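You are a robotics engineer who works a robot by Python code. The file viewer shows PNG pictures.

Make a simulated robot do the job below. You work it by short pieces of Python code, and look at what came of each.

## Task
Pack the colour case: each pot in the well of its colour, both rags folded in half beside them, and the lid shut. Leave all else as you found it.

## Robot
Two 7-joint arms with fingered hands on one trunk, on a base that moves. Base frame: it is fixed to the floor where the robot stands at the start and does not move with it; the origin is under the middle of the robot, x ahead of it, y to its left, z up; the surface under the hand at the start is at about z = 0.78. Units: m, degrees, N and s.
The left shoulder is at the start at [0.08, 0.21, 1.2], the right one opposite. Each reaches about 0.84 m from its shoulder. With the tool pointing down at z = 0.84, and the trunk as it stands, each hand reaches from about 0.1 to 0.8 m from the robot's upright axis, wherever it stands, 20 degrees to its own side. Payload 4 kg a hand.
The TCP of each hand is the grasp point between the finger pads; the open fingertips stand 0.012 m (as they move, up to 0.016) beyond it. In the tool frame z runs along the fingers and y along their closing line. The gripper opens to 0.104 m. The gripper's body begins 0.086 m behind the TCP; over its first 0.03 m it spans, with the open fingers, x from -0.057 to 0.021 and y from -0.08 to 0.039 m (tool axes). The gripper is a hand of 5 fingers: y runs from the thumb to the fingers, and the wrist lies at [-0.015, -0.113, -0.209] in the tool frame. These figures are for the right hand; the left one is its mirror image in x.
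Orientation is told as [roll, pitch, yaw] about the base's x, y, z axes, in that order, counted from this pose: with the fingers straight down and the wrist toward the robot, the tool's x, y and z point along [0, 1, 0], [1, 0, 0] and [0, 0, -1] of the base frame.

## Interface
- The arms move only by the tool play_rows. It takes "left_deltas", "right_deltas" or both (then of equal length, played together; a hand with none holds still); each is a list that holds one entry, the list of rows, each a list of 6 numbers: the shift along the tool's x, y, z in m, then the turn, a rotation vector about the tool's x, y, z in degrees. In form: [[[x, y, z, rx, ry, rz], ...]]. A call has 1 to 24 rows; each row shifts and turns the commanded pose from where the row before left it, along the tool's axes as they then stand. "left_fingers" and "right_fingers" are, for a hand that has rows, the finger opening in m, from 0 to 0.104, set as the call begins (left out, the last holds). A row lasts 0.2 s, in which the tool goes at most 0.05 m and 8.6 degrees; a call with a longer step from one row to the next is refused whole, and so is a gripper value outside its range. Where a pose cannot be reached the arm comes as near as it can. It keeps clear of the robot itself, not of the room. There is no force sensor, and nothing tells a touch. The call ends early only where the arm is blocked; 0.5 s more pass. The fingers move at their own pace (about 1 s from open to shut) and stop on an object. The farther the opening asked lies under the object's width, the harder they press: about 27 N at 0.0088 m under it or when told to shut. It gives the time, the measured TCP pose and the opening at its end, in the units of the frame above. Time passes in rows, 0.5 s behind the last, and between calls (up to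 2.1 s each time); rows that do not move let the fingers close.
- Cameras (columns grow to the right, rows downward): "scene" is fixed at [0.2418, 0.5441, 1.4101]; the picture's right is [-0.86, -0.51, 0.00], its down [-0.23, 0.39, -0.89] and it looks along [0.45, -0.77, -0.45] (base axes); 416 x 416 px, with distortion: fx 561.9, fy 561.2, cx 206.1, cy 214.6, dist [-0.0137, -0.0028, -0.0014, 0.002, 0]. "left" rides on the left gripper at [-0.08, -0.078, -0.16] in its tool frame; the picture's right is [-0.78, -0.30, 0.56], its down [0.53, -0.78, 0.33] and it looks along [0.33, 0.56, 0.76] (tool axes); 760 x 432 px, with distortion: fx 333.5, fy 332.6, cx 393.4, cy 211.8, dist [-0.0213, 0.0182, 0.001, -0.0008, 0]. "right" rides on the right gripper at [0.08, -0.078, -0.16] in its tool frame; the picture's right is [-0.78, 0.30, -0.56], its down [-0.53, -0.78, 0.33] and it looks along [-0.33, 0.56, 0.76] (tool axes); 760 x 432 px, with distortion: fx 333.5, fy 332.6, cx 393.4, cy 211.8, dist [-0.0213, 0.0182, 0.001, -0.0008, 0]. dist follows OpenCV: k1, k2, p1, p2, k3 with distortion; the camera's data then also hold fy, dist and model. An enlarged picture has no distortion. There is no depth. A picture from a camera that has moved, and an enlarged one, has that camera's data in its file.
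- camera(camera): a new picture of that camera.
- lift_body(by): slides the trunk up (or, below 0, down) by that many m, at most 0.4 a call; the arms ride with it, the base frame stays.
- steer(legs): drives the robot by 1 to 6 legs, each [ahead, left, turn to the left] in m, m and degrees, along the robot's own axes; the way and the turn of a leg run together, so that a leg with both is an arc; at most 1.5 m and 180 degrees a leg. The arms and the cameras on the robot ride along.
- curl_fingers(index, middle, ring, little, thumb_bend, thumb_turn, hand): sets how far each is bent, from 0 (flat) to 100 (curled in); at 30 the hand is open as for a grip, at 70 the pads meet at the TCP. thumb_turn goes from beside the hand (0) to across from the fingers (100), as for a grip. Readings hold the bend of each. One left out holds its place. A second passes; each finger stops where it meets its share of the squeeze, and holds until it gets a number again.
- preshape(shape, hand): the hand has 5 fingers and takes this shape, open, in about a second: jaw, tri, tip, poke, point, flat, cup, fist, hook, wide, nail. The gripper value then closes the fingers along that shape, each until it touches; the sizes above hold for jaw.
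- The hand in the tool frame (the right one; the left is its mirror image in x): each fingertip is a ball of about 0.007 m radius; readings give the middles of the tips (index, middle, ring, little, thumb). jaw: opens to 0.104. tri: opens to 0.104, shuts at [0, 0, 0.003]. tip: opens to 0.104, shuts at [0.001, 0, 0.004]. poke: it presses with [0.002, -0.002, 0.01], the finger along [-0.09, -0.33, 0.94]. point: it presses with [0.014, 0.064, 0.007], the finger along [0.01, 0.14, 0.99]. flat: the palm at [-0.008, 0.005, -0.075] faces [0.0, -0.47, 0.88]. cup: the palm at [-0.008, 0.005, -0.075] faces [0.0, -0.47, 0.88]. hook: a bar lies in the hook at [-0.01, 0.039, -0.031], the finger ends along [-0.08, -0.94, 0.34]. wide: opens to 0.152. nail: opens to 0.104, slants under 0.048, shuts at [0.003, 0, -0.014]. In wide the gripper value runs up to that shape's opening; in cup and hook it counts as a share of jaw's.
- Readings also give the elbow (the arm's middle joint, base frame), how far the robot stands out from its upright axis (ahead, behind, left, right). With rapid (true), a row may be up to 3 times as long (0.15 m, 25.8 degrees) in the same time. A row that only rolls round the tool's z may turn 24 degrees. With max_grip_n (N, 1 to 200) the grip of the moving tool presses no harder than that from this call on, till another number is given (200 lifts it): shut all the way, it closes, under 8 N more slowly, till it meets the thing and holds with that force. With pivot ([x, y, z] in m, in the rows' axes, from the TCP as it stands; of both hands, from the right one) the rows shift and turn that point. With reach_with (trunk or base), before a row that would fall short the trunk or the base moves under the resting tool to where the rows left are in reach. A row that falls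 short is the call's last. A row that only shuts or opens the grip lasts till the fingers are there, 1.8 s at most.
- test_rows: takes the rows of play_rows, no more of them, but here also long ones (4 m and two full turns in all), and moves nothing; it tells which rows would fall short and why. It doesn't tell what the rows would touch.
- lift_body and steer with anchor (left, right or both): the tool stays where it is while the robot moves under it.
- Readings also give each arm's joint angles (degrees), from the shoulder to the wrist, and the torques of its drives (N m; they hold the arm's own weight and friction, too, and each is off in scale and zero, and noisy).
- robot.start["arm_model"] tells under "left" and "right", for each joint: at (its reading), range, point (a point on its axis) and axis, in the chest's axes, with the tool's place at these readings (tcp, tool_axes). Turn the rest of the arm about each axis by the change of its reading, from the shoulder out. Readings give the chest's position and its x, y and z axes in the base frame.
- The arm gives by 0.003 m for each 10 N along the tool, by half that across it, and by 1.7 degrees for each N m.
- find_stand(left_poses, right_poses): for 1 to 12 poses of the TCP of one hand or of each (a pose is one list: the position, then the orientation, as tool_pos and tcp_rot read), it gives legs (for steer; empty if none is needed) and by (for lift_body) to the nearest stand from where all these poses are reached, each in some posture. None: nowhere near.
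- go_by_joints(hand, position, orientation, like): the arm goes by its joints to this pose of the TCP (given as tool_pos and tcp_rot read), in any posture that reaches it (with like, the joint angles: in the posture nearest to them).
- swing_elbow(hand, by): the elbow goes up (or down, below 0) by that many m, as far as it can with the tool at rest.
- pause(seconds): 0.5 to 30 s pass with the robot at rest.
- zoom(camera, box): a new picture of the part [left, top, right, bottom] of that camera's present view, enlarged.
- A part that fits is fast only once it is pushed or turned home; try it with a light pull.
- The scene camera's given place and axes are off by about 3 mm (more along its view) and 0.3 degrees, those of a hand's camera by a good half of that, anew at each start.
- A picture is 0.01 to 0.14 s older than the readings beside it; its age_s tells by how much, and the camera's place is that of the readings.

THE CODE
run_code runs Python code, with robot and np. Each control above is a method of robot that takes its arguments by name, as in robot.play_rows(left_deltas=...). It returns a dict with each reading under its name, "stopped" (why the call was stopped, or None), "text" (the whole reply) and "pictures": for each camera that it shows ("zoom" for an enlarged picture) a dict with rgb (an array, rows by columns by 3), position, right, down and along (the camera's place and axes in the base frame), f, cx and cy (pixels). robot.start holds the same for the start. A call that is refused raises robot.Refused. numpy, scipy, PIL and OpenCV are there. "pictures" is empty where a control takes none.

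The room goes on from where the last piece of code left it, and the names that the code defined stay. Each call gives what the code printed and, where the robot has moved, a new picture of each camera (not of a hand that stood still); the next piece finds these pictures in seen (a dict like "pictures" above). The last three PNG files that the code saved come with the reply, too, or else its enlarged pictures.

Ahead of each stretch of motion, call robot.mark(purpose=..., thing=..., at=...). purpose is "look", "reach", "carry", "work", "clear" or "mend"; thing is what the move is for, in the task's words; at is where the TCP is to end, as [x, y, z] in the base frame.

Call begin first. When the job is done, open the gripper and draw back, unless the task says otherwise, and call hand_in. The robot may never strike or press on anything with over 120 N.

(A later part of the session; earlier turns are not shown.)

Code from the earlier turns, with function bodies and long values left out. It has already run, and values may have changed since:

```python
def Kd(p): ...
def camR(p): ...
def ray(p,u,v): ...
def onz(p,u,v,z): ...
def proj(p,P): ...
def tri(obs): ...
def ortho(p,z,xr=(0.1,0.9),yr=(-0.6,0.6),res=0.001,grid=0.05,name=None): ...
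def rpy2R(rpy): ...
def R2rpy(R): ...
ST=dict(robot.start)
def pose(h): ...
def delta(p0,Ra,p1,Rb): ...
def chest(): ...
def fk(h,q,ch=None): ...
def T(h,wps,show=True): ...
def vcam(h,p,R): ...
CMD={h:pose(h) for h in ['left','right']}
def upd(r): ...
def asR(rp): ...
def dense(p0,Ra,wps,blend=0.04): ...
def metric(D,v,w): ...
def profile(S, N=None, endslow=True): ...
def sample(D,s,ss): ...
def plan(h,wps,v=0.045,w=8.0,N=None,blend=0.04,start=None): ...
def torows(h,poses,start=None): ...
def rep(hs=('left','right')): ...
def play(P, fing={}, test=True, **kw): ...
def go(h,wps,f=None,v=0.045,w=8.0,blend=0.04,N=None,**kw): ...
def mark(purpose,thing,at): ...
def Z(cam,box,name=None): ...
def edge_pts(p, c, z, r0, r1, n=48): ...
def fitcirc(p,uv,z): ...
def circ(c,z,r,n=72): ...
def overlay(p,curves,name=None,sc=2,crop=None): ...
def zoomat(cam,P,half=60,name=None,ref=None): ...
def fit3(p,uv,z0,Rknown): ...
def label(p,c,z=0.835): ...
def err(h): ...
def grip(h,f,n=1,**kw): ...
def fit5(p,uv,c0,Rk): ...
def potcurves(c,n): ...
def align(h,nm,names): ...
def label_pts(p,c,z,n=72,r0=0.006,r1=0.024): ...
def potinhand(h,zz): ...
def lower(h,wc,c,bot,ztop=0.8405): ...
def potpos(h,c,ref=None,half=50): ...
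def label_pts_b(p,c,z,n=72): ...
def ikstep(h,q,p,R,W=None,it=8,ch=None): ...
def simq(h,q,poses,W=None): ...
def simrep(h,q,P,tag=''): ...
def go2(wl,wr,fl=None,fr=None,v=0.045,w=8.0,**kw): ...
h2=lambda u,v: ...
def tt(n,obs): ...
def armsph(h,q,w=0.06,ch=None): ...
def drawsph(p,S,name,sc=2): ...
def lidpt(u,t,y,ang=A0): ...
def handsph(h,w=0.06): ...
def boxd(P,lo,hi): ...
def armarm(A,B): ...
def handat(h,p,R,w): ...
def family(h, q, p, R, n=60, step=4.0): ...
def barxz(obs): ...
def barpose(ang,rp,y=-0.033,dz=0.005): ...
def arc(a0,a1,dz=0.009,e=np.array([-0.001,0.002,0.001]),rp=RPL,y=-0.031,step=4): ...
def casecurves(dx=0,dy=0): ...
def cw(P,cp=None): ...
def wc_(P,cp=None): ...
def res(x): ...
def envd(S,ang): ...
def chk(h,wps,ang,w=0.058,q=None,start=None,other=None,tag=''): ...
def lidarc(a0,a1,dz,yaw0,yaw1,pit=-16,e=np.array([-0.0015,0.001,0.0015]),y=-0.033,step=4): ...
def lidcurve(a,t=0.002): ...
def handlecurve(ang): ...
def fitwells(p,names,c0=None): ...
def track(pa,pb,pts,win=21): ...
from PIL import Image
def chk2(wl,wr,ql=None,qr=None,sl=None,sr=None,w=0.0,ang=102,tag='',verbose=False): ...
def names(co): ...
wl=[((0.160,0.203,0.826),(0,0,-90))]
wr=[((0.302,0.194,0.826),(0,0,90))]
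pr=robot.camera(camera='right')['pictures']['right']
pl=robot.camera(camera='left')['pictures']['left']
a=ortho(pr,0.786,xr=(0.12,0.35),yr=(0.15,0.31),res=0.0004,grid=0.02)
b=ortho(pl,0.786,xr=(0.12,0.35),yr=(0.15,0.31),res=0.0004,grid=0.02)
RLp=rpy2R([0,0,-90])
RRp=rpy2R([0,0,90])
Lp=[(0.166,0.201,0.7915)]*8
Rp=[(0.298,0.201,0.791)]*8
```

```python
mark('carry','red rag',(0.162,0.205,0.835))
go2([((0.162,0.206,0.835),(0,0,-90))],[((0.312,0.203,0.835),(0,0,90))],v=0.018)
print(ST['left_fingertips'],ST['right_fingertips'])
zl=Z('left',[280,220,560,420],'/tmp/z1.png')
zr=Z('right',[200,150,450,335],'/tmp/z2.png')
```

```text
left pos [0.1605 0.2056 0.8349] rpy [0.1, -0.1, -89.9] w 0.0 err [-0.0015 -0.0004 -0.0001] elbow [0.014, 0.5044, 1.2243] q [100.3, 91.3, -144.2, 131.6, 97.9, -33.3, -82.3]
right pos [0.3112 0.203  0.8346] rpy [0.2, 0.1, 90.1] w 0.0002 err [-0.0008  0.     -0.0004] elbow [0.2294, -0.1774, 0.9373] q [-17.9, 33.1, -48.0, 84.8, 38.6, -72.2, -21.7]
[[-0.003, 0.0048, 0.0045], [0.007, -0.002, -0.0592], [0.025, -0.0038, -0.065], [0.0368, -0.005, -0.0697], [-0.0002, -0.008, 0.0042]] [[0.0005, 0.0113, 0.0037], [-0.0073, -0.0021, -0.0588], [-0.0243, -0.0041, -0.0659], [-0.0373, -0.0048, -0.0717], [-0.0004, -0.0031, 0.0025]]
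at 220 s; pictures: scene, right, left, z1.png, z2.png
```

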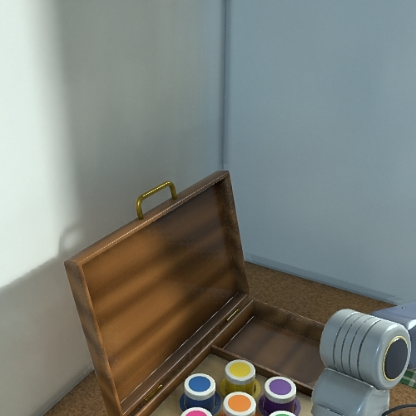

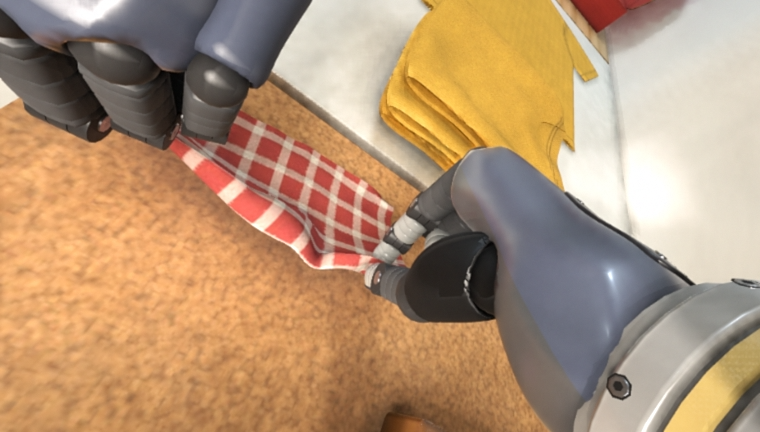

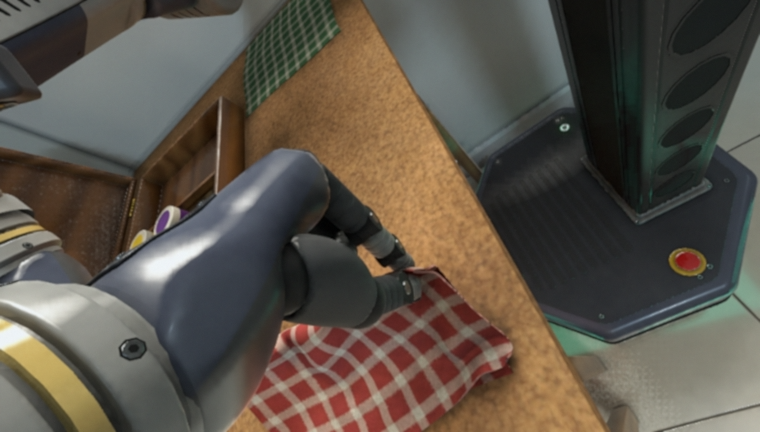

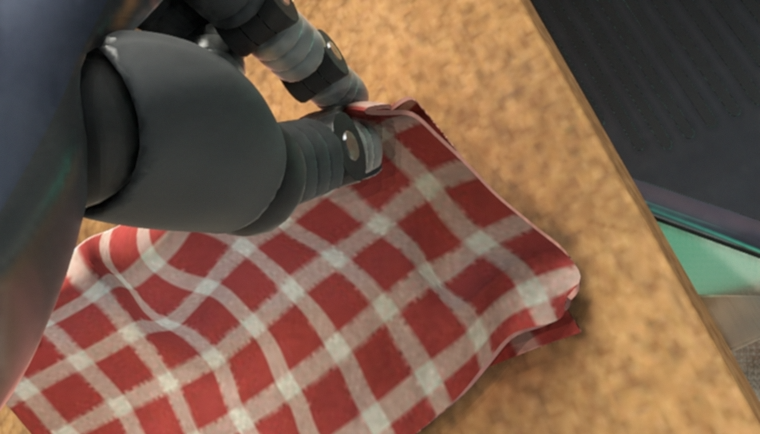

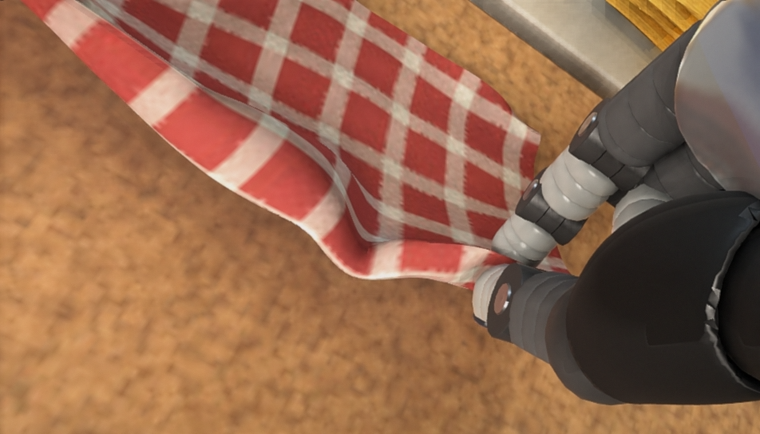

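```python
WB={'outer':((0.378,-0.208,0.78),(0.611,-0.199,0.824)),'front':((0.378,-0.208,0.78),(0.388,0.144,0.824)),'rear':((0.602,-0.208,0.78),(0.611,0.144,0.826)),'div':((0.388,-0.061,0.78),(0.602,-0.055,0.817)),'pots':((0.41,-0.045,0.78),(0.58,0.13,0.841)),'floor':((0.378,-0.208,0.77),(0.611,0.144,0.787))}
def walld(S):
    Q=wc_(S[:,:3]); return {k:round(float((boxd(Q,*b)-S[:,3]).min()),3) for k,b in WB.items()}
def cpos(x,y,z): return cw(np.array([x,y,z]))
for nm,h,x,rps in (('L','left',0.413,[(0,-20,-93),(0,-25,-93),(0,-15,-93)]),('R','right',0.569,[(-18,0,87),(-22,0,87),(-22,0,75),(-22,-8,87),(-22,8,87),(-25,8,80)])):
    for rp in rps:
        for w,dy in ((0.0,0),(0.03,0.012)):
            S=handat(h,cpos(x,-0.172+dy,0.808),rpy2R(rp),w); print(nm,rp,w,walld(S),'lid',envd(S,102)['lid'])
```

```text
L (0, -20, -93) 0.0 {'outer': 0.001, 'front': 0.008, 'rear': 0.139, 'div': 0.054, 'pots': 0.041, 'floor': 0.008} lid 0.151
L (0, -20, -93) 0.03 {'outer': 0.003, 'front': 0.008, 'rear': 0.139, 'div': 0.04, 'pots': 0.037, 'floor': 0.003} lid 0.151
L (0, -25, -93) 0.0 {'outer': 0.003, 'front': 0.008, 'rear': 0.139, 'div': 0.048, 'pots': 0.029, 'floor': 0.007} lid 0.151
L (0, -25, -93) 0.03 {'outer': 0.006, 'front': 0.008, 'rear': 0.139, 'div': 0.034, 'pots': 0.026, 'floor': 0.001} lid 0.151
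L (0, -15, -93) 0.0 {'outer': -0.002, 'front': 0.008, 'rear': 0.138, 'div': 0.06, 'pots': 0.052, 'floor': 0.008} lid 0.151
L (0, -15, -93) 0.03 {'outer': 0.001, 'front': 0.008, 'rear': 0.138, 'div': 0.046, 'pots': 0.047, 'floor': 0.004} lid 0.151
R (-18, 0, 87) 0.0 {'outer': 0.005, 'front': 0.116, 'rear': 0.015, 'div': 0.066, 'pots': 0.076, 'floor': 0.007} lid 0.015
R (-18, 0, 87) 0.03 {'outer': 0.002, 'front': 0.112, 'rear': 0.015, 'div': 0.049, 'pots': 0.057, 'floor': 0.007} lid 0.015
R (-22, 0, 87) 0.0 {'outer': 0.005, 'front': 0.105, 'rear': 0.016, 'div': 0.066, 'pots': 0.076, 'floor': 0.007} lid 0.019
R (-22, 0, 87) 0.03 {'outer': 0.002, 'front': 0.101, 'rear': 0.016, 'div': 0.049, 'pots': 0.057, 'floor': 0.007} lid 0.019
R (-22, 0, 75) 0.0 {'outer': 0.007, 'front': 0.092, 'rear': 0.014, 'div': 0.063, 'pots': 0.075, 'floor': 0.007} lid 0.015
R (-22, 0, 75) 0.03 {'outer': 0.004, 'front': 0.091, 'rear': 0.012, 'div': 0.046, 'pots': 0.057, 'floor': 0.007} lid 0.015
R (-22, -8, 87) 0.0 {'outer': 0.001, 'front': 0.101, 'rear': 0.016, 'div': 0.074, 'pots': 0.082, 'floor': 0.008} lid 0.02
R (-22, -8, 87) 0.03 {'outer': -0.002, 'front': 0.096, 'rear': 0.016, 'div': 0.055, 'pots': 0.064, 'floor': 0.007} lid 0.02
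R (-22, 8, 87) 0.0 {'outer': 0.008, 'front': 0.108, 'rear': 0.015, 'div': 0.059, 'pots': 0.07, 'floor': 0.006} lid 0.019
R (-22, 8, 87) 0.03 {'outer': 0.005, 'front': 0.106, 'rear': 0.015, 'div': 0.042, 'pots': 0.052, 'floor': 0.004} lid 0.019
R (-25, 8, 80) 0.0 {'outer': 0.009, 'front': 0.095, 'rear': 0.013, 'div': 0.058, 'pots': 0.07, 'floor': 0.006} lid 0.018
R (-25, 8, 80) 0.03 {'outer': 0.006, 'front': 0.094, 'rear': 0.013, 'div': 0.041, 'pots': 0.051, 'floor': 0.004} lid 0.018
at 220 s; pictures: none, as the robot has not moved
```

```python
def pairwp(y,z,fl,xl=0.413,xr=0.570,b=0.03):
    return (cpos(xl,y,z),(0,-25*fl,-93),b),(cpos(xr,y,z),(-20*min(1,fl*1.5),12*fl,87),b)
W1=[(((0.20,0.215,0.93),(0,0,-90),0.04),((0.357,0.212,0.93),(0,0,90),0.04)), pairwp(0.11,0.965,0.3,0.385,0.542,0.05), pairwp(-0.03,0.945,0.7)]
W2=[pairwp(-0.075,0.895,0.9),pairwp(-0.169,0.811,1.0)]
S=chk2([w[0] for w in W1],[w[1] for w in W1],tag='carry')
S2=chk2([w[0] for w in W2],[w[1] for w in W2],*S,tag='lay')
def pairplan(W,v):
    # the right hand follows the left one's progress so that the span stays as planned
    wl=[w[0] for w in W]; wr=[w[1] for w in W]
    Dl=dense(*CMD['left'],wl); Dr=dense(*CMD['right'],wr); assert len(Dl)==len(Dr)
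    sl=np.array(metric(Dl,v,8.0)); sr=np.array(metric(Dr,v,8.0)); s=np.r_[0,np.cumsum(np.maximum(np.diff(sl),np.diff(sr)))]
    pf=profile(s[-1],None)
    return sample(Dl,s,pf),sample(Dr,s,pf)
Pl,Pr=pairplan(W1+W2,0.035)
print(len(Pl)); 
for a,b in zip(Pl,Pr): print(a[0].round(3),b[0].round(3),np.linalg.norm(a[0]-b[0]).round(4))
print(robot.test_rows(left_deltas=[torows('left',Pl)],right_deltas=[torows('right',Pr)])['text'])
```

```text
carry qL [  37.   86. -105.   97.  131.  -35.  -61.] qR [ 12.  51. -40.  81.  48. -88. -58.] elb [0.31 0.41 1.18] [ 0.29 -0.27  1.  ] 
    {'L': {'back': 0.266, 'right': 0.318, 'table': 0.049, 'case': 0.107, 'lid': 0.179}, 'R': {'back': 0.153, 'right': 0.038, 'table': 0.049, 'case': 0.071, 'lid': 0.044}} arms 0.044 miss [np.float64(0.0), np.float64(0.0)]
lay qL [  14.   59. -103.   72.  128.  -25.  -77.] qR [ 32.  36. -43.  76.  45. -80. -84.] elb [0.32 0.29 1.05] [ 0.21 -0.31  0.95] 
    {'L': {'back': 0.266, 'right': 0.186, 'table': 0.014, 'case': -0.028, 'lid': 0.152}, 'R': {'back': 0.153, 'right': 0.001, 'table': 0.013, 'case': -0.029, 'lid': 0.016}} arms 0.044 miss [np.float64(0.0), np.float64(0.0)]
21
[0.167 0.207 0.848] [0.318 0.204 0.849] 0.1511
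[0.178 0.21  0.875] [0.331 0.207 0.876] 0.1533
[0.191 0.212 0.905] [0.346 0.209 0.905] 0.1555
[0.213 0.206 0.928] [0.369 0.203 0.928] 0.1566
[0.24  0.192 0.938] [0.397 0.188 0.938] 0.1567
[0.268 0.176 0.943] [0.425 0.171 0.943] 0.1569
[0.297 0.16  0.949] [0.454 0.154 0.949] 0.1571
[0.325 0.144 0.954] [0.482 0.137 0.954] 0.1574
[0.352 0.126 0.959] [0.509 0.119 0.959] 0.1573
[0.374 0.102 0.961] [0.531 0.094 0.961] 0.1571
[0.387 0.071 0.959] [0.543 0.063 0.959] 0.157
[0.392 0.038 0.955] [0.548 0.03  0.955] 0.157
[0.396 0.006 0.95 ] [ 0.553 -0.003  0.95 ] 0.157
[ 0.4   -0.026  0.941] [ 0.557 -0.034  0.941] 0.157
[ 0.401 -0.052  0.921] [ 0.557 -0.06   0.921] 0.157
[ 0.399 -0.075  0.896] [ 0.556 -0.083  0.896] 0.157
[ 0.398 -0.099  0.873] [ 0.555 -0.108  0.873] 0.157
[ 0.397 -0.124  0.851] [ 0.554 -0.132  0.851] 0.157
[ 0.396 -0.147  0.831] [ 0.552 -0.155  0.831] 0.157
[ 0.395 -0.162  0.818] [ 0.552 -0.17   0.818] 0.157
[ 0.394 -0.169  0.811] [ 0.551 -0.177  0.811] 0.157
every row is in reach
left fingertips at the last pose, as now bent (base frame): [[0.392, -0.176, 0.811], [0.404, -0.143, 0.866], [0.421, -0.139, 0.87], [0.433, -0.137, 0.874], [0.395, -0.163, 0.806]]
right fingertips at the last pose, as now bent (base frame): [[0.553, -0.167, 0.805], [0.539, -0.166, 0.868], [0.553, -0.167, 0.881], [0.563, -0.166, 0.89], [0.552, -0.181, 0.809]]
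at 220 s; pictures: scene
```

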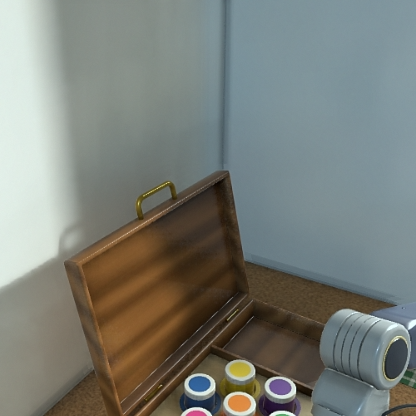

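```python
for tag,q,e in (('hover',S[1],S[3]),('end',S2[1],S2[3])):
    for q_ in family('right',q,*e,n=24)[::4]:
        Sx=armsph('right',q_,0.0); print(tag,q_.round(0),fk('right',q_)[2][3].round(3),envd(Sx,102))
for yaw in (70,55):
  for pit in (12,20):
    wr=[W1[0][1],(W1[1][1][0],(-9,pit*0.3,(90+yaw)/2),0.05),(W1[2][1][0],(-18,pit*0.7,yaw),0.03),(W2[0][1][0],(-18,pit*.9,yaw),0.03),(W2[1][1][0],(-18,pit,yaw))]
    chk2([w[0] for w in W1+W2],wr,tag=f'{yaw} {pit}')
```

```text
hover [ -30.   48.   27.   81.    6. -103.  -86.] [ 0.255 -0.098  0.983] {'back': 0.153, 'right': 0.15, 'table': 0.13, 'case': 0.105, 'lid': 0.044}
hover [ -23.   46.   16.   81.   14. -102.  -81.] [ 0.261 -0.127  0.975] {'back': 0.153, 'right': 0.142, 'table': 0.124, 'case': 0.105, 'lid': 0.044}
hover [ -15.   45.    5.   81.   21. -100.  -76.] [ 0.266 -0.155  0.971] {'back': 0.153, 'right': 0.134, 'table': 0.123, 'case': 0.105, 'lid': 0.044}
hover [ -8.  45.  -6.  81.  28. -98. -71.] [ 0.273 -0.183  0.972] {'back': 0.153, 'right': 0.123, 'table': 0.123, 'case': 0.104, 'lid': 0.044}
hover [ -1.  46. -18.  81.  34. -95. -66.] [ 0.279 -0.212  0.976] {'back': 0.153, 'right': 0.095, 'table': 0.125, 'case': 0.104, 'lid': 0.044}
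hover [  6.  48. -29.  81.  41. -92. -62.] [ 0.286 -0.241  0.985] {'back': 0.153, 'right': 0.066, 'table': 0.132, 'case': 0.105, 'lid': 0.044}
hover [ 12.  51. -40.  81.  48. -88. -58.] [ 0.294 -0.27   0.999] {'back': 0.153, 'right': 0.038, 'table': 0.144, 'case': 0.105, 'lid': 0.044}
hover [ 18.  56. -51.  81.  55. -83. -54.] [ 0.302 -0.298  1.02 ] {'back': 0.153, 'right': 0.012, 'table': 0.147, 'case': 0.105, 'lid': 0.044}
hover [ 22.  61. -61.  81.  62. -77. -50.] [ 0.31  -0.324  1.047] {'back': 0.153, 'right': -0.012, 'table': 0.147, 'case': 0.105, 'lid': 0.044}
hover [ 26.  68. -71.  81.  70. -71. -47.] [ 0.317 -0.345  1.08 ] {'back': 0.153, 'right': -0.031, 'table': 0.147, 'case': 0.105, 'lid': 0.044}
hover [ 28.  75. -80.  81.  78. -64. -45.] [ 0.324 -0.36   1.118] {'back': 0.153, 'right': -0.043, 'table': 0.147, 'case': 0.105, 'lid': 0.044}
hover [ 28.  82. -89.  81.  86. -56. -44.] [ 0.329 -0.368  1.159] {'back': 0.153, 'right': -0.048, 'table': 0.147, 'case': 0.105, 'lid': 0.044}
hover [ 28.  90. -97.  81.  95. -49. -44.] [ 0.333 -0.367  1.2  ] {'back': 0.153, 'right': -0.048, 'table': 0.147, 'case': 0.105, 'lid': 0.044}
end [ -15.   32.   30.   76.   13.  -93. -106.] [ 0.217 -0.163  0.936] {'back': 0.16, 'right': 0.08, 'table': 0.013, 'case': -0.029, 'lid': 0.016}
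end [  -7.   31.   18.   76.   19.  -92. -102.] [ 0.213 -0.187  0.931] {'back': 0.16, 'right': 0.08, 'table': 0.013, 'case': -0.029, 'lid': 0.016}
end [  1.  30.   5.  76.  24. -90. -98.] [ 0.21  -0.21   0.929] {'back': 0.16, 'right': 0.079, 'table': 0.013, 'case': -0.029, 'lid': 0.016}
end [  9.  30.  -7.  76.  29. -88. -95.] [ 0.208 -0.233  0.929] {'back': 0.16, 'right': 0.073, 'table': 0.013, 'case': -0.029, 'lid': 0.016}
end [ 17.  31. -19.  76.  34. -86. -91.] [ 0.207 -0.256  0.932] {'back': 0.16, 'right': 0.05, 'table': 0.013, 'case': -0.029, 'lid': 0.016}
end [ 25.  33. -31.  76.  39. -84. -88.] [ 0.207 -0.28   0.937] {'back': 0.16, 'right': 0.026, 'table': 0.013, 'case': -0.029, 'lid': 0.016}
end [ 32.  36. -43.  76.  45. -80. -84.] [ 0.209 -0.306  0.947] {'back': 0.16, 'right': 0.001, 'table': 0.013, 'case': -0.029, 'lid': 0.016}
end [ 38.  40. -55.  76.  51. -76. -80.] [ 0.212 -0.334  0.961] {'back': 0.16, 'right': -0.025, 'table': 0.013, 'case': -0.029, 'lid': 0.016}
end [ 42.  45. -66.  76.  58. -71. -76.] [ 0.218 -0.361  0.981] {'back': 0.16, 'right': -0.051, 'table': 0.013, 'case': -0.029, 'lid': 0.016}
end [ 45.  51. -76.  76.  65. -65. -73.] [ 0.227 -0.386  1.008] {'back': 0.16, 'right': -0.074, 'table': 0.013, 'case': -0.029, 'lid': 0.016}
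end [ 46.  58. -86.  76.  73. -59. -70.] [ 0.238 -0.407  1.04 ] {'back': 0.16, 'right': -0.093, 'table': 0.013, 'case': -0.029, 'lid': 0.016}
end [ 46.  66. -95.  76.  81. -52. -68.] [ 0.252 -0.421  1.076] {'back': 0.16, 'right': -0.103, 'table': 0.013, 'case': -0.029, 'lid': 0.016}
end [  45.   73. -104.   76.   90.  -45.  -67.] [ 0.266 -0.427  1.114] {'back': 0.16, 'right': -0.106, 'table': 0.013, 'case': -0.029, 'lid': 0.016}
70 12 qL [  14.   59. -103.   72.  128.  -25.  -77.] qR [ 31.  34. -44.  79.  37. -77. -64.] elb [0.32 0.29 1.05] [ 0.2  -0.3   0.94] 
    {'L': {'back': 0.267, 'right': 0.186, 'table': 0.014, 'case': -0.028, 'lid': 0.152}, 'R': {'back': 0.144, 'right': 0.007, 'table': 0.013, 'case': -0.029, 'lid': 0.005}} arms 0.026 miss [np.float64(0.0), np.float64(0.0)]
70 20 qL [  14.   59. -103.   72.  128.  -25.  -77.] qR [ 28.  38. -48.  77.  33. -81. -58.] elb [0.32 0.29 1.05] [ 0.22 -0.3   0.95] 
    {'L': {'back': 0.267, 'right': 0.186, 'table': 0.014, 'case': -0.028, 'lid': 0.152}, 'R': {'back': 0.142, 'right': 0.004, 'table': 0.012, 'case': -0.029, 'lid': 0.002}} arms 0.026 miss [np.float64(0.0), np.float64(0.0)]
55 12 qL [  14.   59. -103.   72.  128.  -25.  -77.] qR [ 29.  32. -45.  82.  27. -76. -46.] elb [0.32 0.29 1.05] [ 0.2  -0.29  0.94] 
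    {'L': {'back': 0.267, 'right': 0.186, 'table': 0.014, 'case': -0.028, 'lid': 0.152}, 'R': {'back': 0.14, 'right': 0.013, 'table': 0.013, 'case': -0.029, 'lid': -0.001}} arms 0.017 miss [np.float64(0.0), np.float64(0.0)]
55 20 qL [  14.   59. -103.   72.  128.  -25.  -77.] qR [ 26.  38. -48.  78.  26. -80. -41.] elb [0.32 0.29 1.05] [ 0.23 -0.3   0.95] 
    {'L': {'back': 0.267, 'right': 0.186, 'table': 0.014, 'case': -0.028, 'lid': 0.152}, 'R': {'back': 0.137, 'right': 0.009, 'table': 0.012, 'case': -0.029, 'lid': -0.005}} arms 0.019 miss [np.float64(0.0), np.float64(0.0)]
at 220 s; pictures: none, as the robot has not moved
```

```python
mark('carry','red rag',W1[-1][0][0])
Pl,Pr=pairplan(W1,0.035)
play({'left':Pl,'right':Pr}); rep()
upd(robot.swing_elbow(hand='right',by=-0.02)); rep(['right'])
Z('scene',[90,200,416,416],'/tmp/z1.png')
Z('left',[250,200,560,432],'/tmp/z2.png')
Z('right',[150,150,480,380],'/tmp/z3.png')
```

```text
left pos [ 0.4013 -0.0312  0.9463] rpy [0.0, -17.6, -93.0] w 0.0 err [-0.0004 -0.001   0.0013] elbow [0.3079, 0.4074, 1.1877] q [37.2, 86.0, -105.4, 98.6, 130.4, -34.1, -60.2]
right pos [ 0.5582 -0.0395  0.9449] rpy [-20.1, 8.4, 86.9] w 0.0003 err [-0.0003 -0.0011 -0.0001] elbow [0.2948, -0.2741, 0.9961] q [12.7, 50.3, -39.8, 82.4, 47.3, -88.2, -57.2]
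right pos [ 0.5587 -0.037   0.9436] rpy [-19.9, 8.2, 87.0] w 0.0003 err [ 0.0002  0.0014 -0.0014] elbow [0.2851, -0.2374, 0.9815] q [4.7, 46.4, -26.5, 82.2, 39.2, -93.1, -62.4]
at 224 s; pictures: scene, right, left, z1.png, z2.png, z3.png
```

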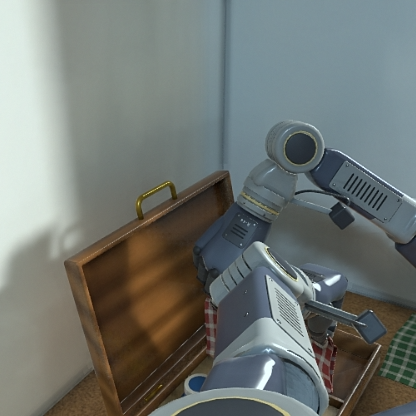

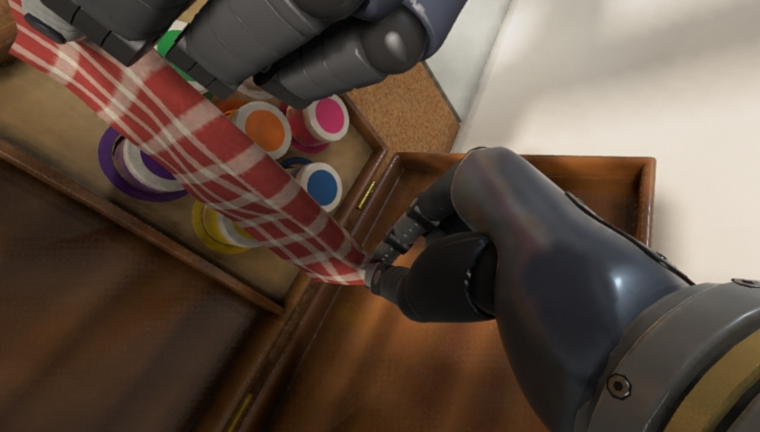

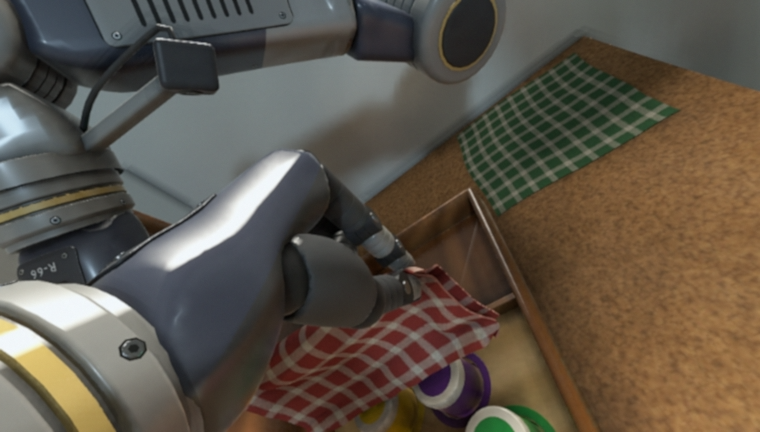

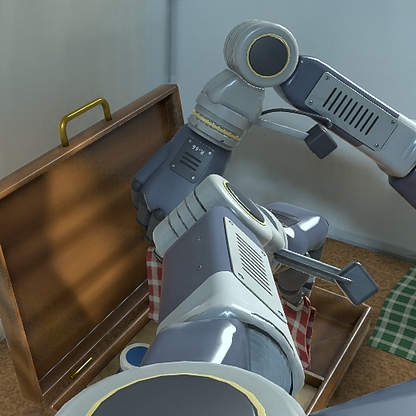

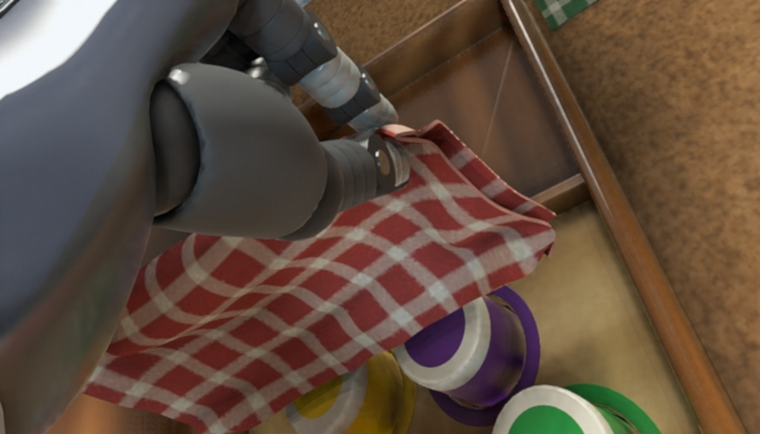

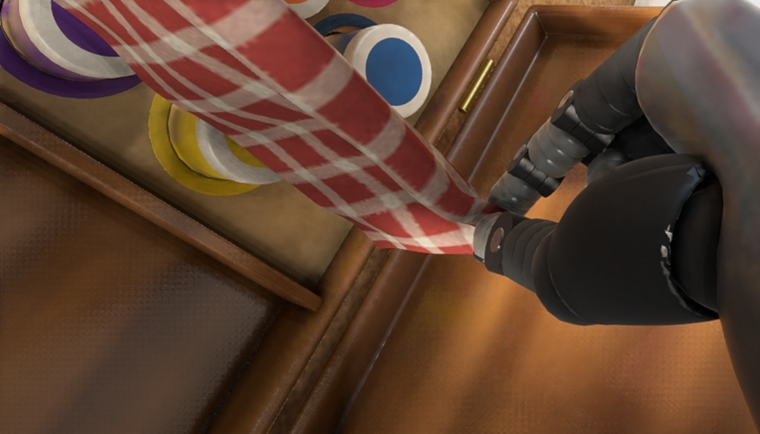

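```python
zs=Z('scene',[190,280,350,410],'/tmp/z1.png')
zl=Z('left',[250,200,560,432],'/tmp/z2.png')
zr=Z('right',[0,0,400,300],'/tmp/z3.png')
for nm,p,uv in (('left near',zl,(555,228)),('left far',zl,(205,430))):
    o,r=ray(p,*uv); print(nm,[wc_((o+r*(z-o[2])/r[2])[None])[0].round(3) for z in (0.84,0.85,0.86)])
chk2([w[0] for w in W2],[w[1] for w in W2],tag='lay')
```

```text
left near [array([ 0.4  , -0.036,  0.84 ]), array([ 0.398, -0.03 ,  0.85 ]), array([ 0.395, -0.025,  0.86 ])]
left far [array([ 0.603, -0.019,  0.84 ]), array([ 0.591, -0.014,  0.85 ]), array([ 0.58 , -0.009,  0.86 ])]
lay qL [  14.   58. -103.   72.  128.  -25.  -77.] qR [ 22.  31. -27.  77.  37. -84. -89.] elb [0.32 0.29 1.05] [ 0.21 -0.27  0.94] 
    {'L': {'back': 0.266, 'right': 0.186, 'table': 0.014, 'case': -0.028, 'lid': 0.152}, 'R': {'back': 0.153, 'right': 0.036, 'table': 0.013, 'case': -0.029, 'lid': 0.016}} arms 0.044 miss [np.float64(0.0), np.float64(0.0)]
at 224 s; pictures: z1.png, z2.png, z3.png
```

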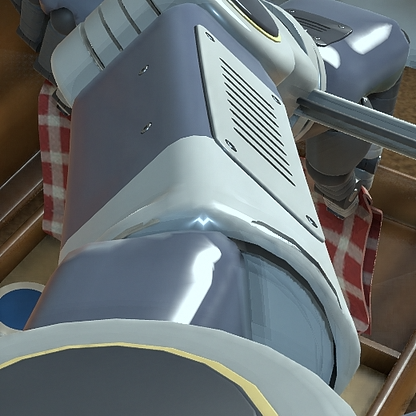

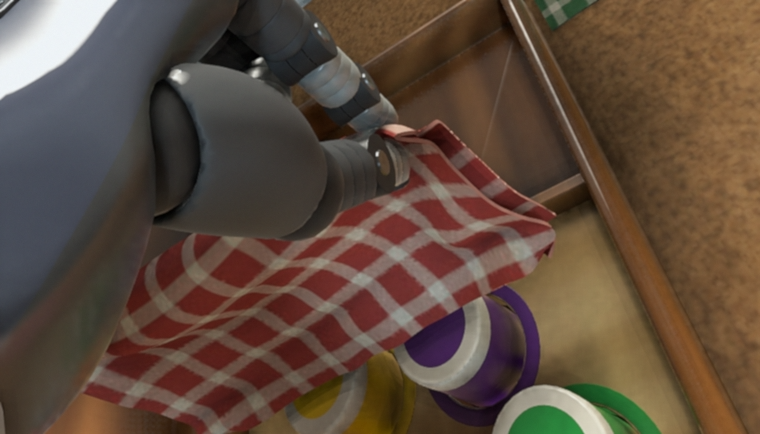

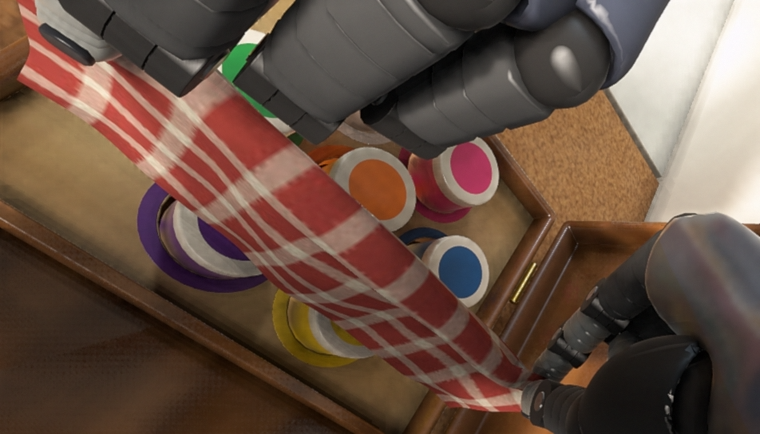

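```python
W2=[pairwp(-0.072,0.922,0.85,b=0.02),pairwp(-0.088,0.884,0.95,b=0.015),pairwp(-0.169,0.811,1.0)]
mark('carry','red rag',W2[-1][0][0])
Pl,Pr=pairplan(W2,0.02)
play({'left':Pl,'right':Pr}); rep()
Z('left',[200,200,560,432],'/tmp/z2.png')
Z('right',[130,60,500,340],'/tmp/z3.png')
```

```text
left pos [ 0.395  -0.1688  0.8132] rpy [0.0, -25.2, -92.6] w 0.0 err [0.0006 0.0002 0.0022] elbow [0.3245, 0.2931, 1.0491] q [14.7, 58.5, -103.2, 73.8, 126.5, -24.1, -75.2]
right pos [ 0.5518 -0.1774  0.8114] rpy [-20.3, 11.9, 87.0] w 0.0003 err [ 0.0006 -0.0002  0.0004] elbow [0.2065, -0.2712, 0.9329] q [22.3, 30.8, -26.5, 78.0, 37.1, -84.9, -89.0]
at 228 s; pictures: scene, right, left, z2.png, z3.png
```

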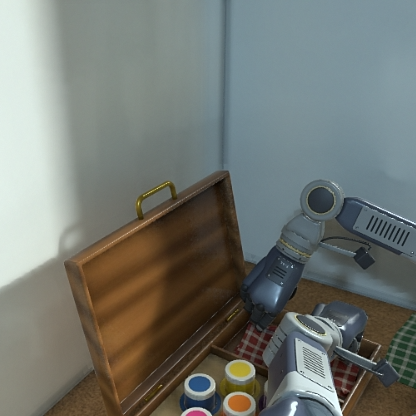

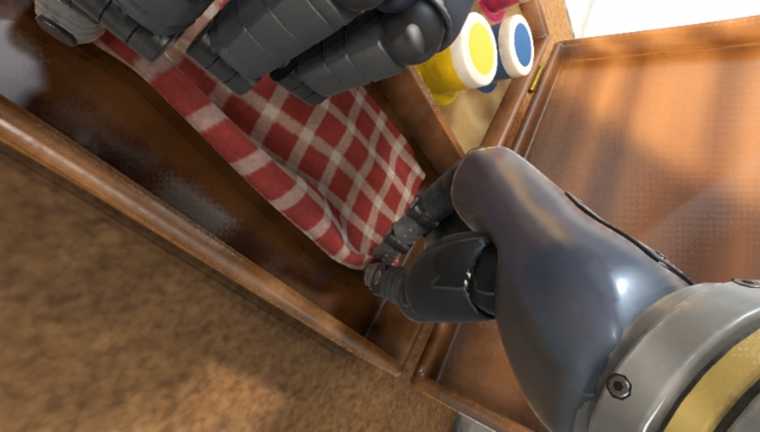

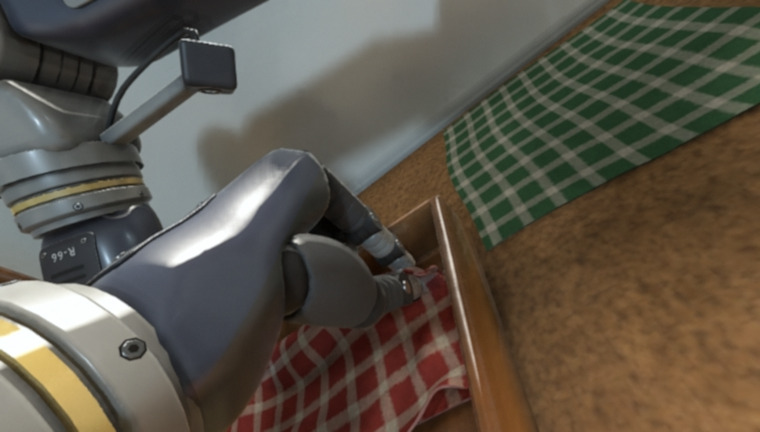

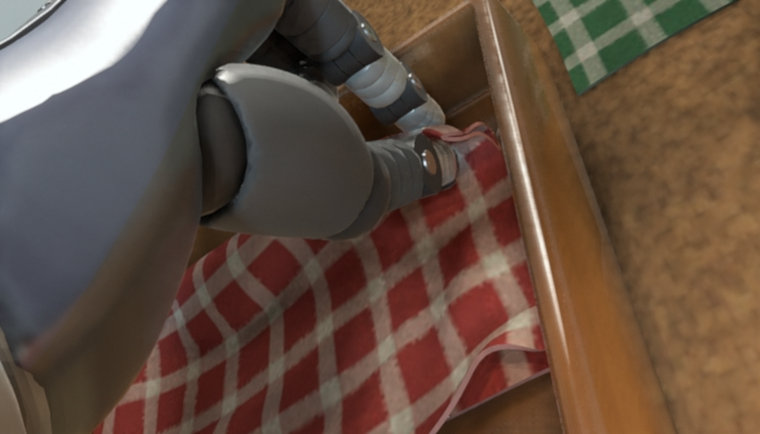

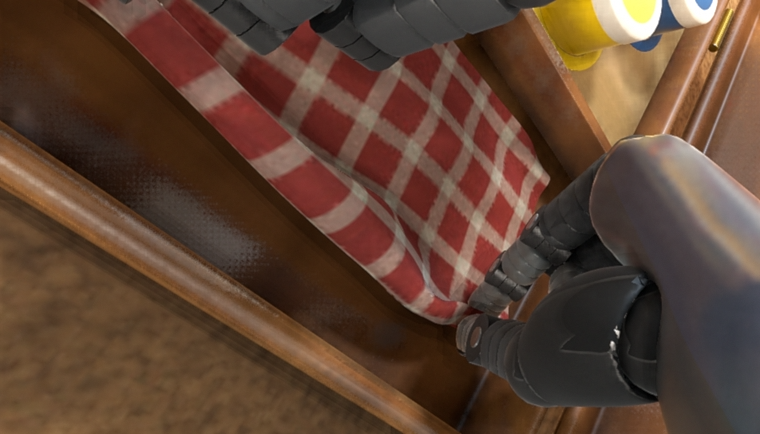

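```python
mark('clear','red rag',cpos(0.413,-0.161,0.816))
ys=[(-0.168,0.811),(-0.166,0.812),(-0.164,0.813),(-0.162,0.814),(-0.161,0.816)]
Pl=[(pairwp(y,z,1)[0][0],CMD['left'][1]) for y,z in ys]; Pr=[(pairwp(y,z,1)[1][0],CMD['right'][1]) for y,z in ys]
play({'left':Pl,'right':Pr},{'left':0.024,'right':0.024}); rep()
Z('left',[320,220,500,340],'/tmp/z2.png')
Z('right',[280,190,460,330],'/tmp/z3.png')
```

```text
left pos [ 0.3955 -0.1597  0.8183] rpy [0.0, -25.2, -92.6] w 0.024 err [0.0006 0.0013 0.0023] elbow [0.3273, 0.298, 1.0545] q [16.3, 60.1, -104.9, 75.7, 128.4, -23.7, -75.7]
right pos [ 0.552  -0.1689  0.8163] rpy [-20.3, 11.9, 87.0] w 0.024 err [0.0004 0.0003 0.0003] elbow [0.2056, -0.2698, 0.9346] q [21.3, 31.4, -26.6, 78.5, 37.0, -85.3, -87.4]
at 230 s; pictures: scene, right, left, z2.png, z3.png
```

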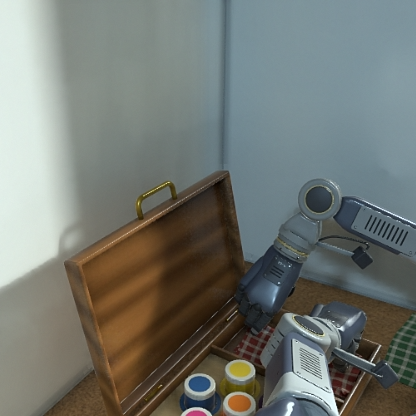

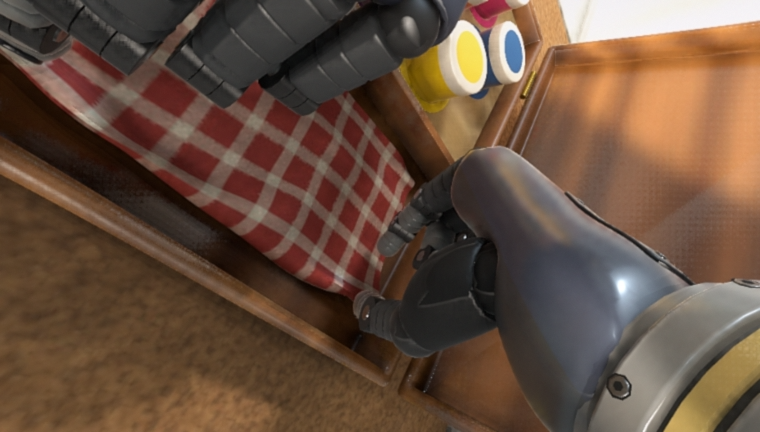

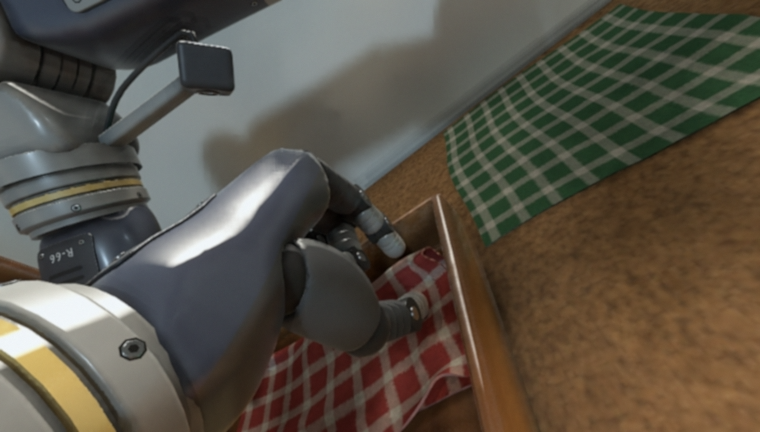

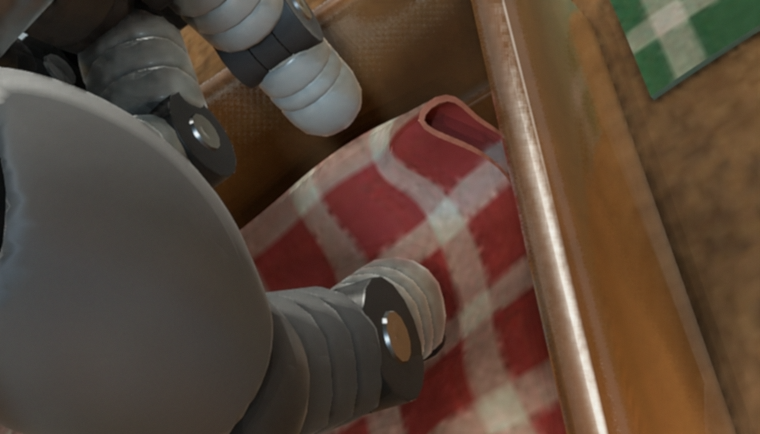

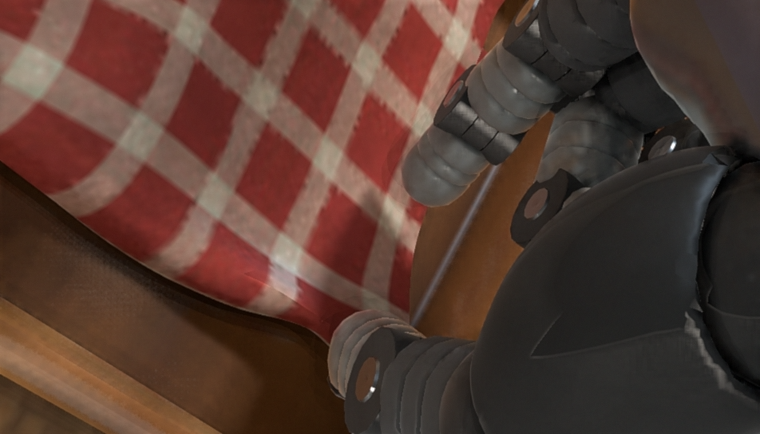

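```python
mark('clear','red rag',cpos(0.413,-0.158,0.838))
ys=[(-0.160,0.822),(-0.159,0.831),(-0.158,0.838)]
Pl=[(pairwp(y,z,1)[0][0],CMD['left'][1]) for y,z in ys]; Pr=[(pairwp(y,z,1)[1][0],CMD['right'][1]) for y,z in ys]
play({'left':Pl,'right':Pr}); rep()
Z('left',[320,220,500,340],'/tmp/z2.png')
Z('right',[240,150,460,330],'/tmp/z3.png')
```

```text
left pos [ 0.3947 -0.1564  0.8406] rpy [0.0, -25.2, -92.6] w 0.024 err [-0.0003  0.0016  0.0026] elbow [0.3312, 0.3079, 1.0731] q [17.3, 63.6, -105.5, 79.1, 127.7, -23.1, -71.5]
right pos [ 0.5518 -0.1672  0.8379] rpy [-19.9, 12.1, 87.1] w 0.024 err [-0.     -0.0009 -0.0001] elbow [0.218, -0.2724, 0.9395] q [20.9, 33.3, -26.4, 80.5, 37.3, -88.7, -85.0]
at 231 s; pictures: scene, right, left, z2.png, z3.png
```

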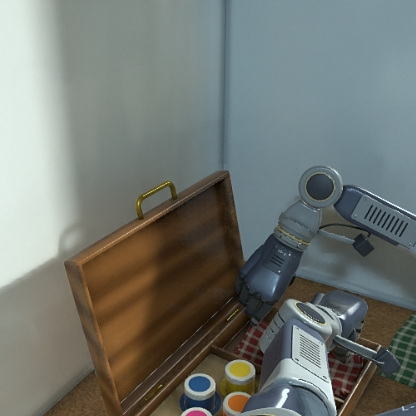

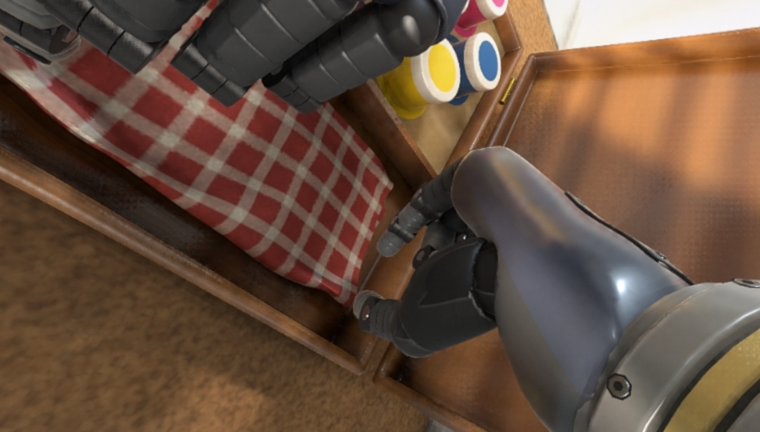

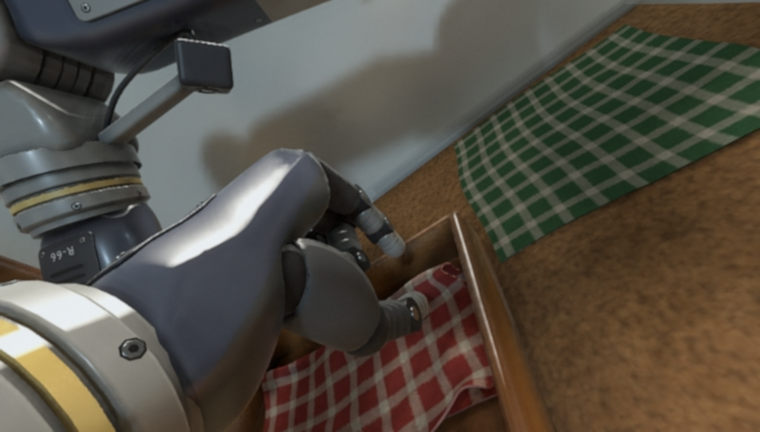

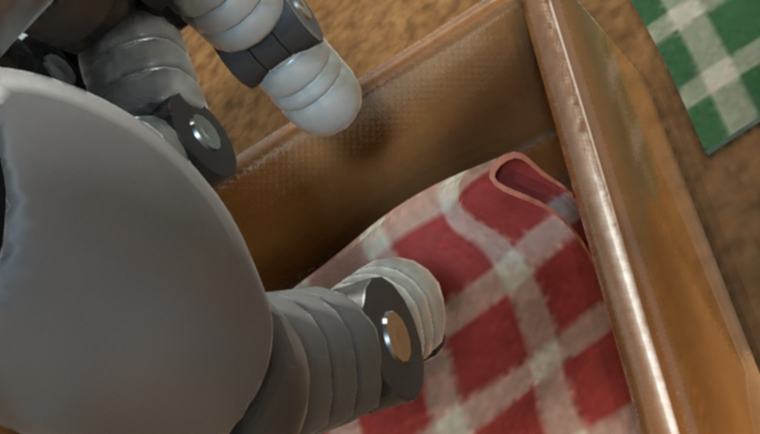

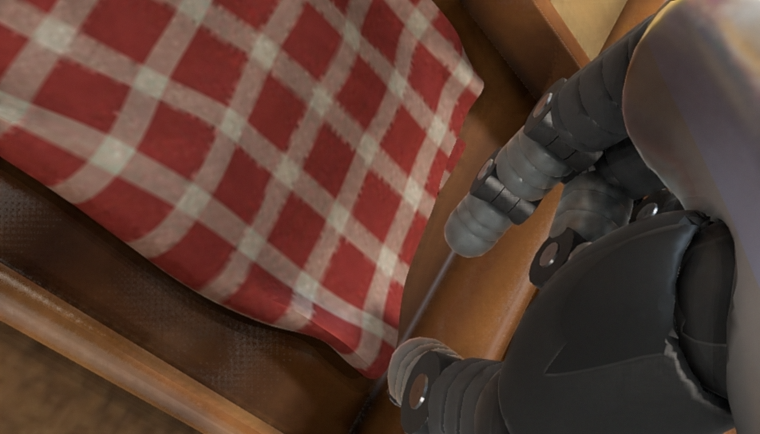

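```python
zr=Z('right',[240,150,460,330],'/tmp/z3.png')
for nm,uv in (('top far corner',(482,88)),('bottom far corner',(466,145)),('crease far',(375,378))):
    print(nm,wc_(np.array(onz(zr,*uv,0.79))[None])[0].round(3))
pr=robot.camera(camera='right')['pictures']['right']; pl=robot.camera(camera='left')['pictures']['left']
a=ortho(pr,0.792,xr=(0.36,0.61),yr=(-0.22,-0.04),res=0.0005,grid=0.02); b=ortho(pl,0.792,xr=(0.36,0.61),yr=(-0.22,-0.04),res=0.0005,grid=0.02)
Image.fromarray(np.hstack([b,a])).save('/tmp/o1.png')
ortho(pl,0.782,xr=(0.11,0.40),yr=(-0.40,-0.14),res=0.0005,grid=0.02,name='/tmp/o2.png')
```

```text
top far corner [ 0.575 -0.085  0.79 ]
bottom far corner [ 0.582 -0.104  0.79 ]
crease far [ 0.597 -0.178  0.79 ]
at 231 s; pictures: z3.png, o1.png, o2.png
```

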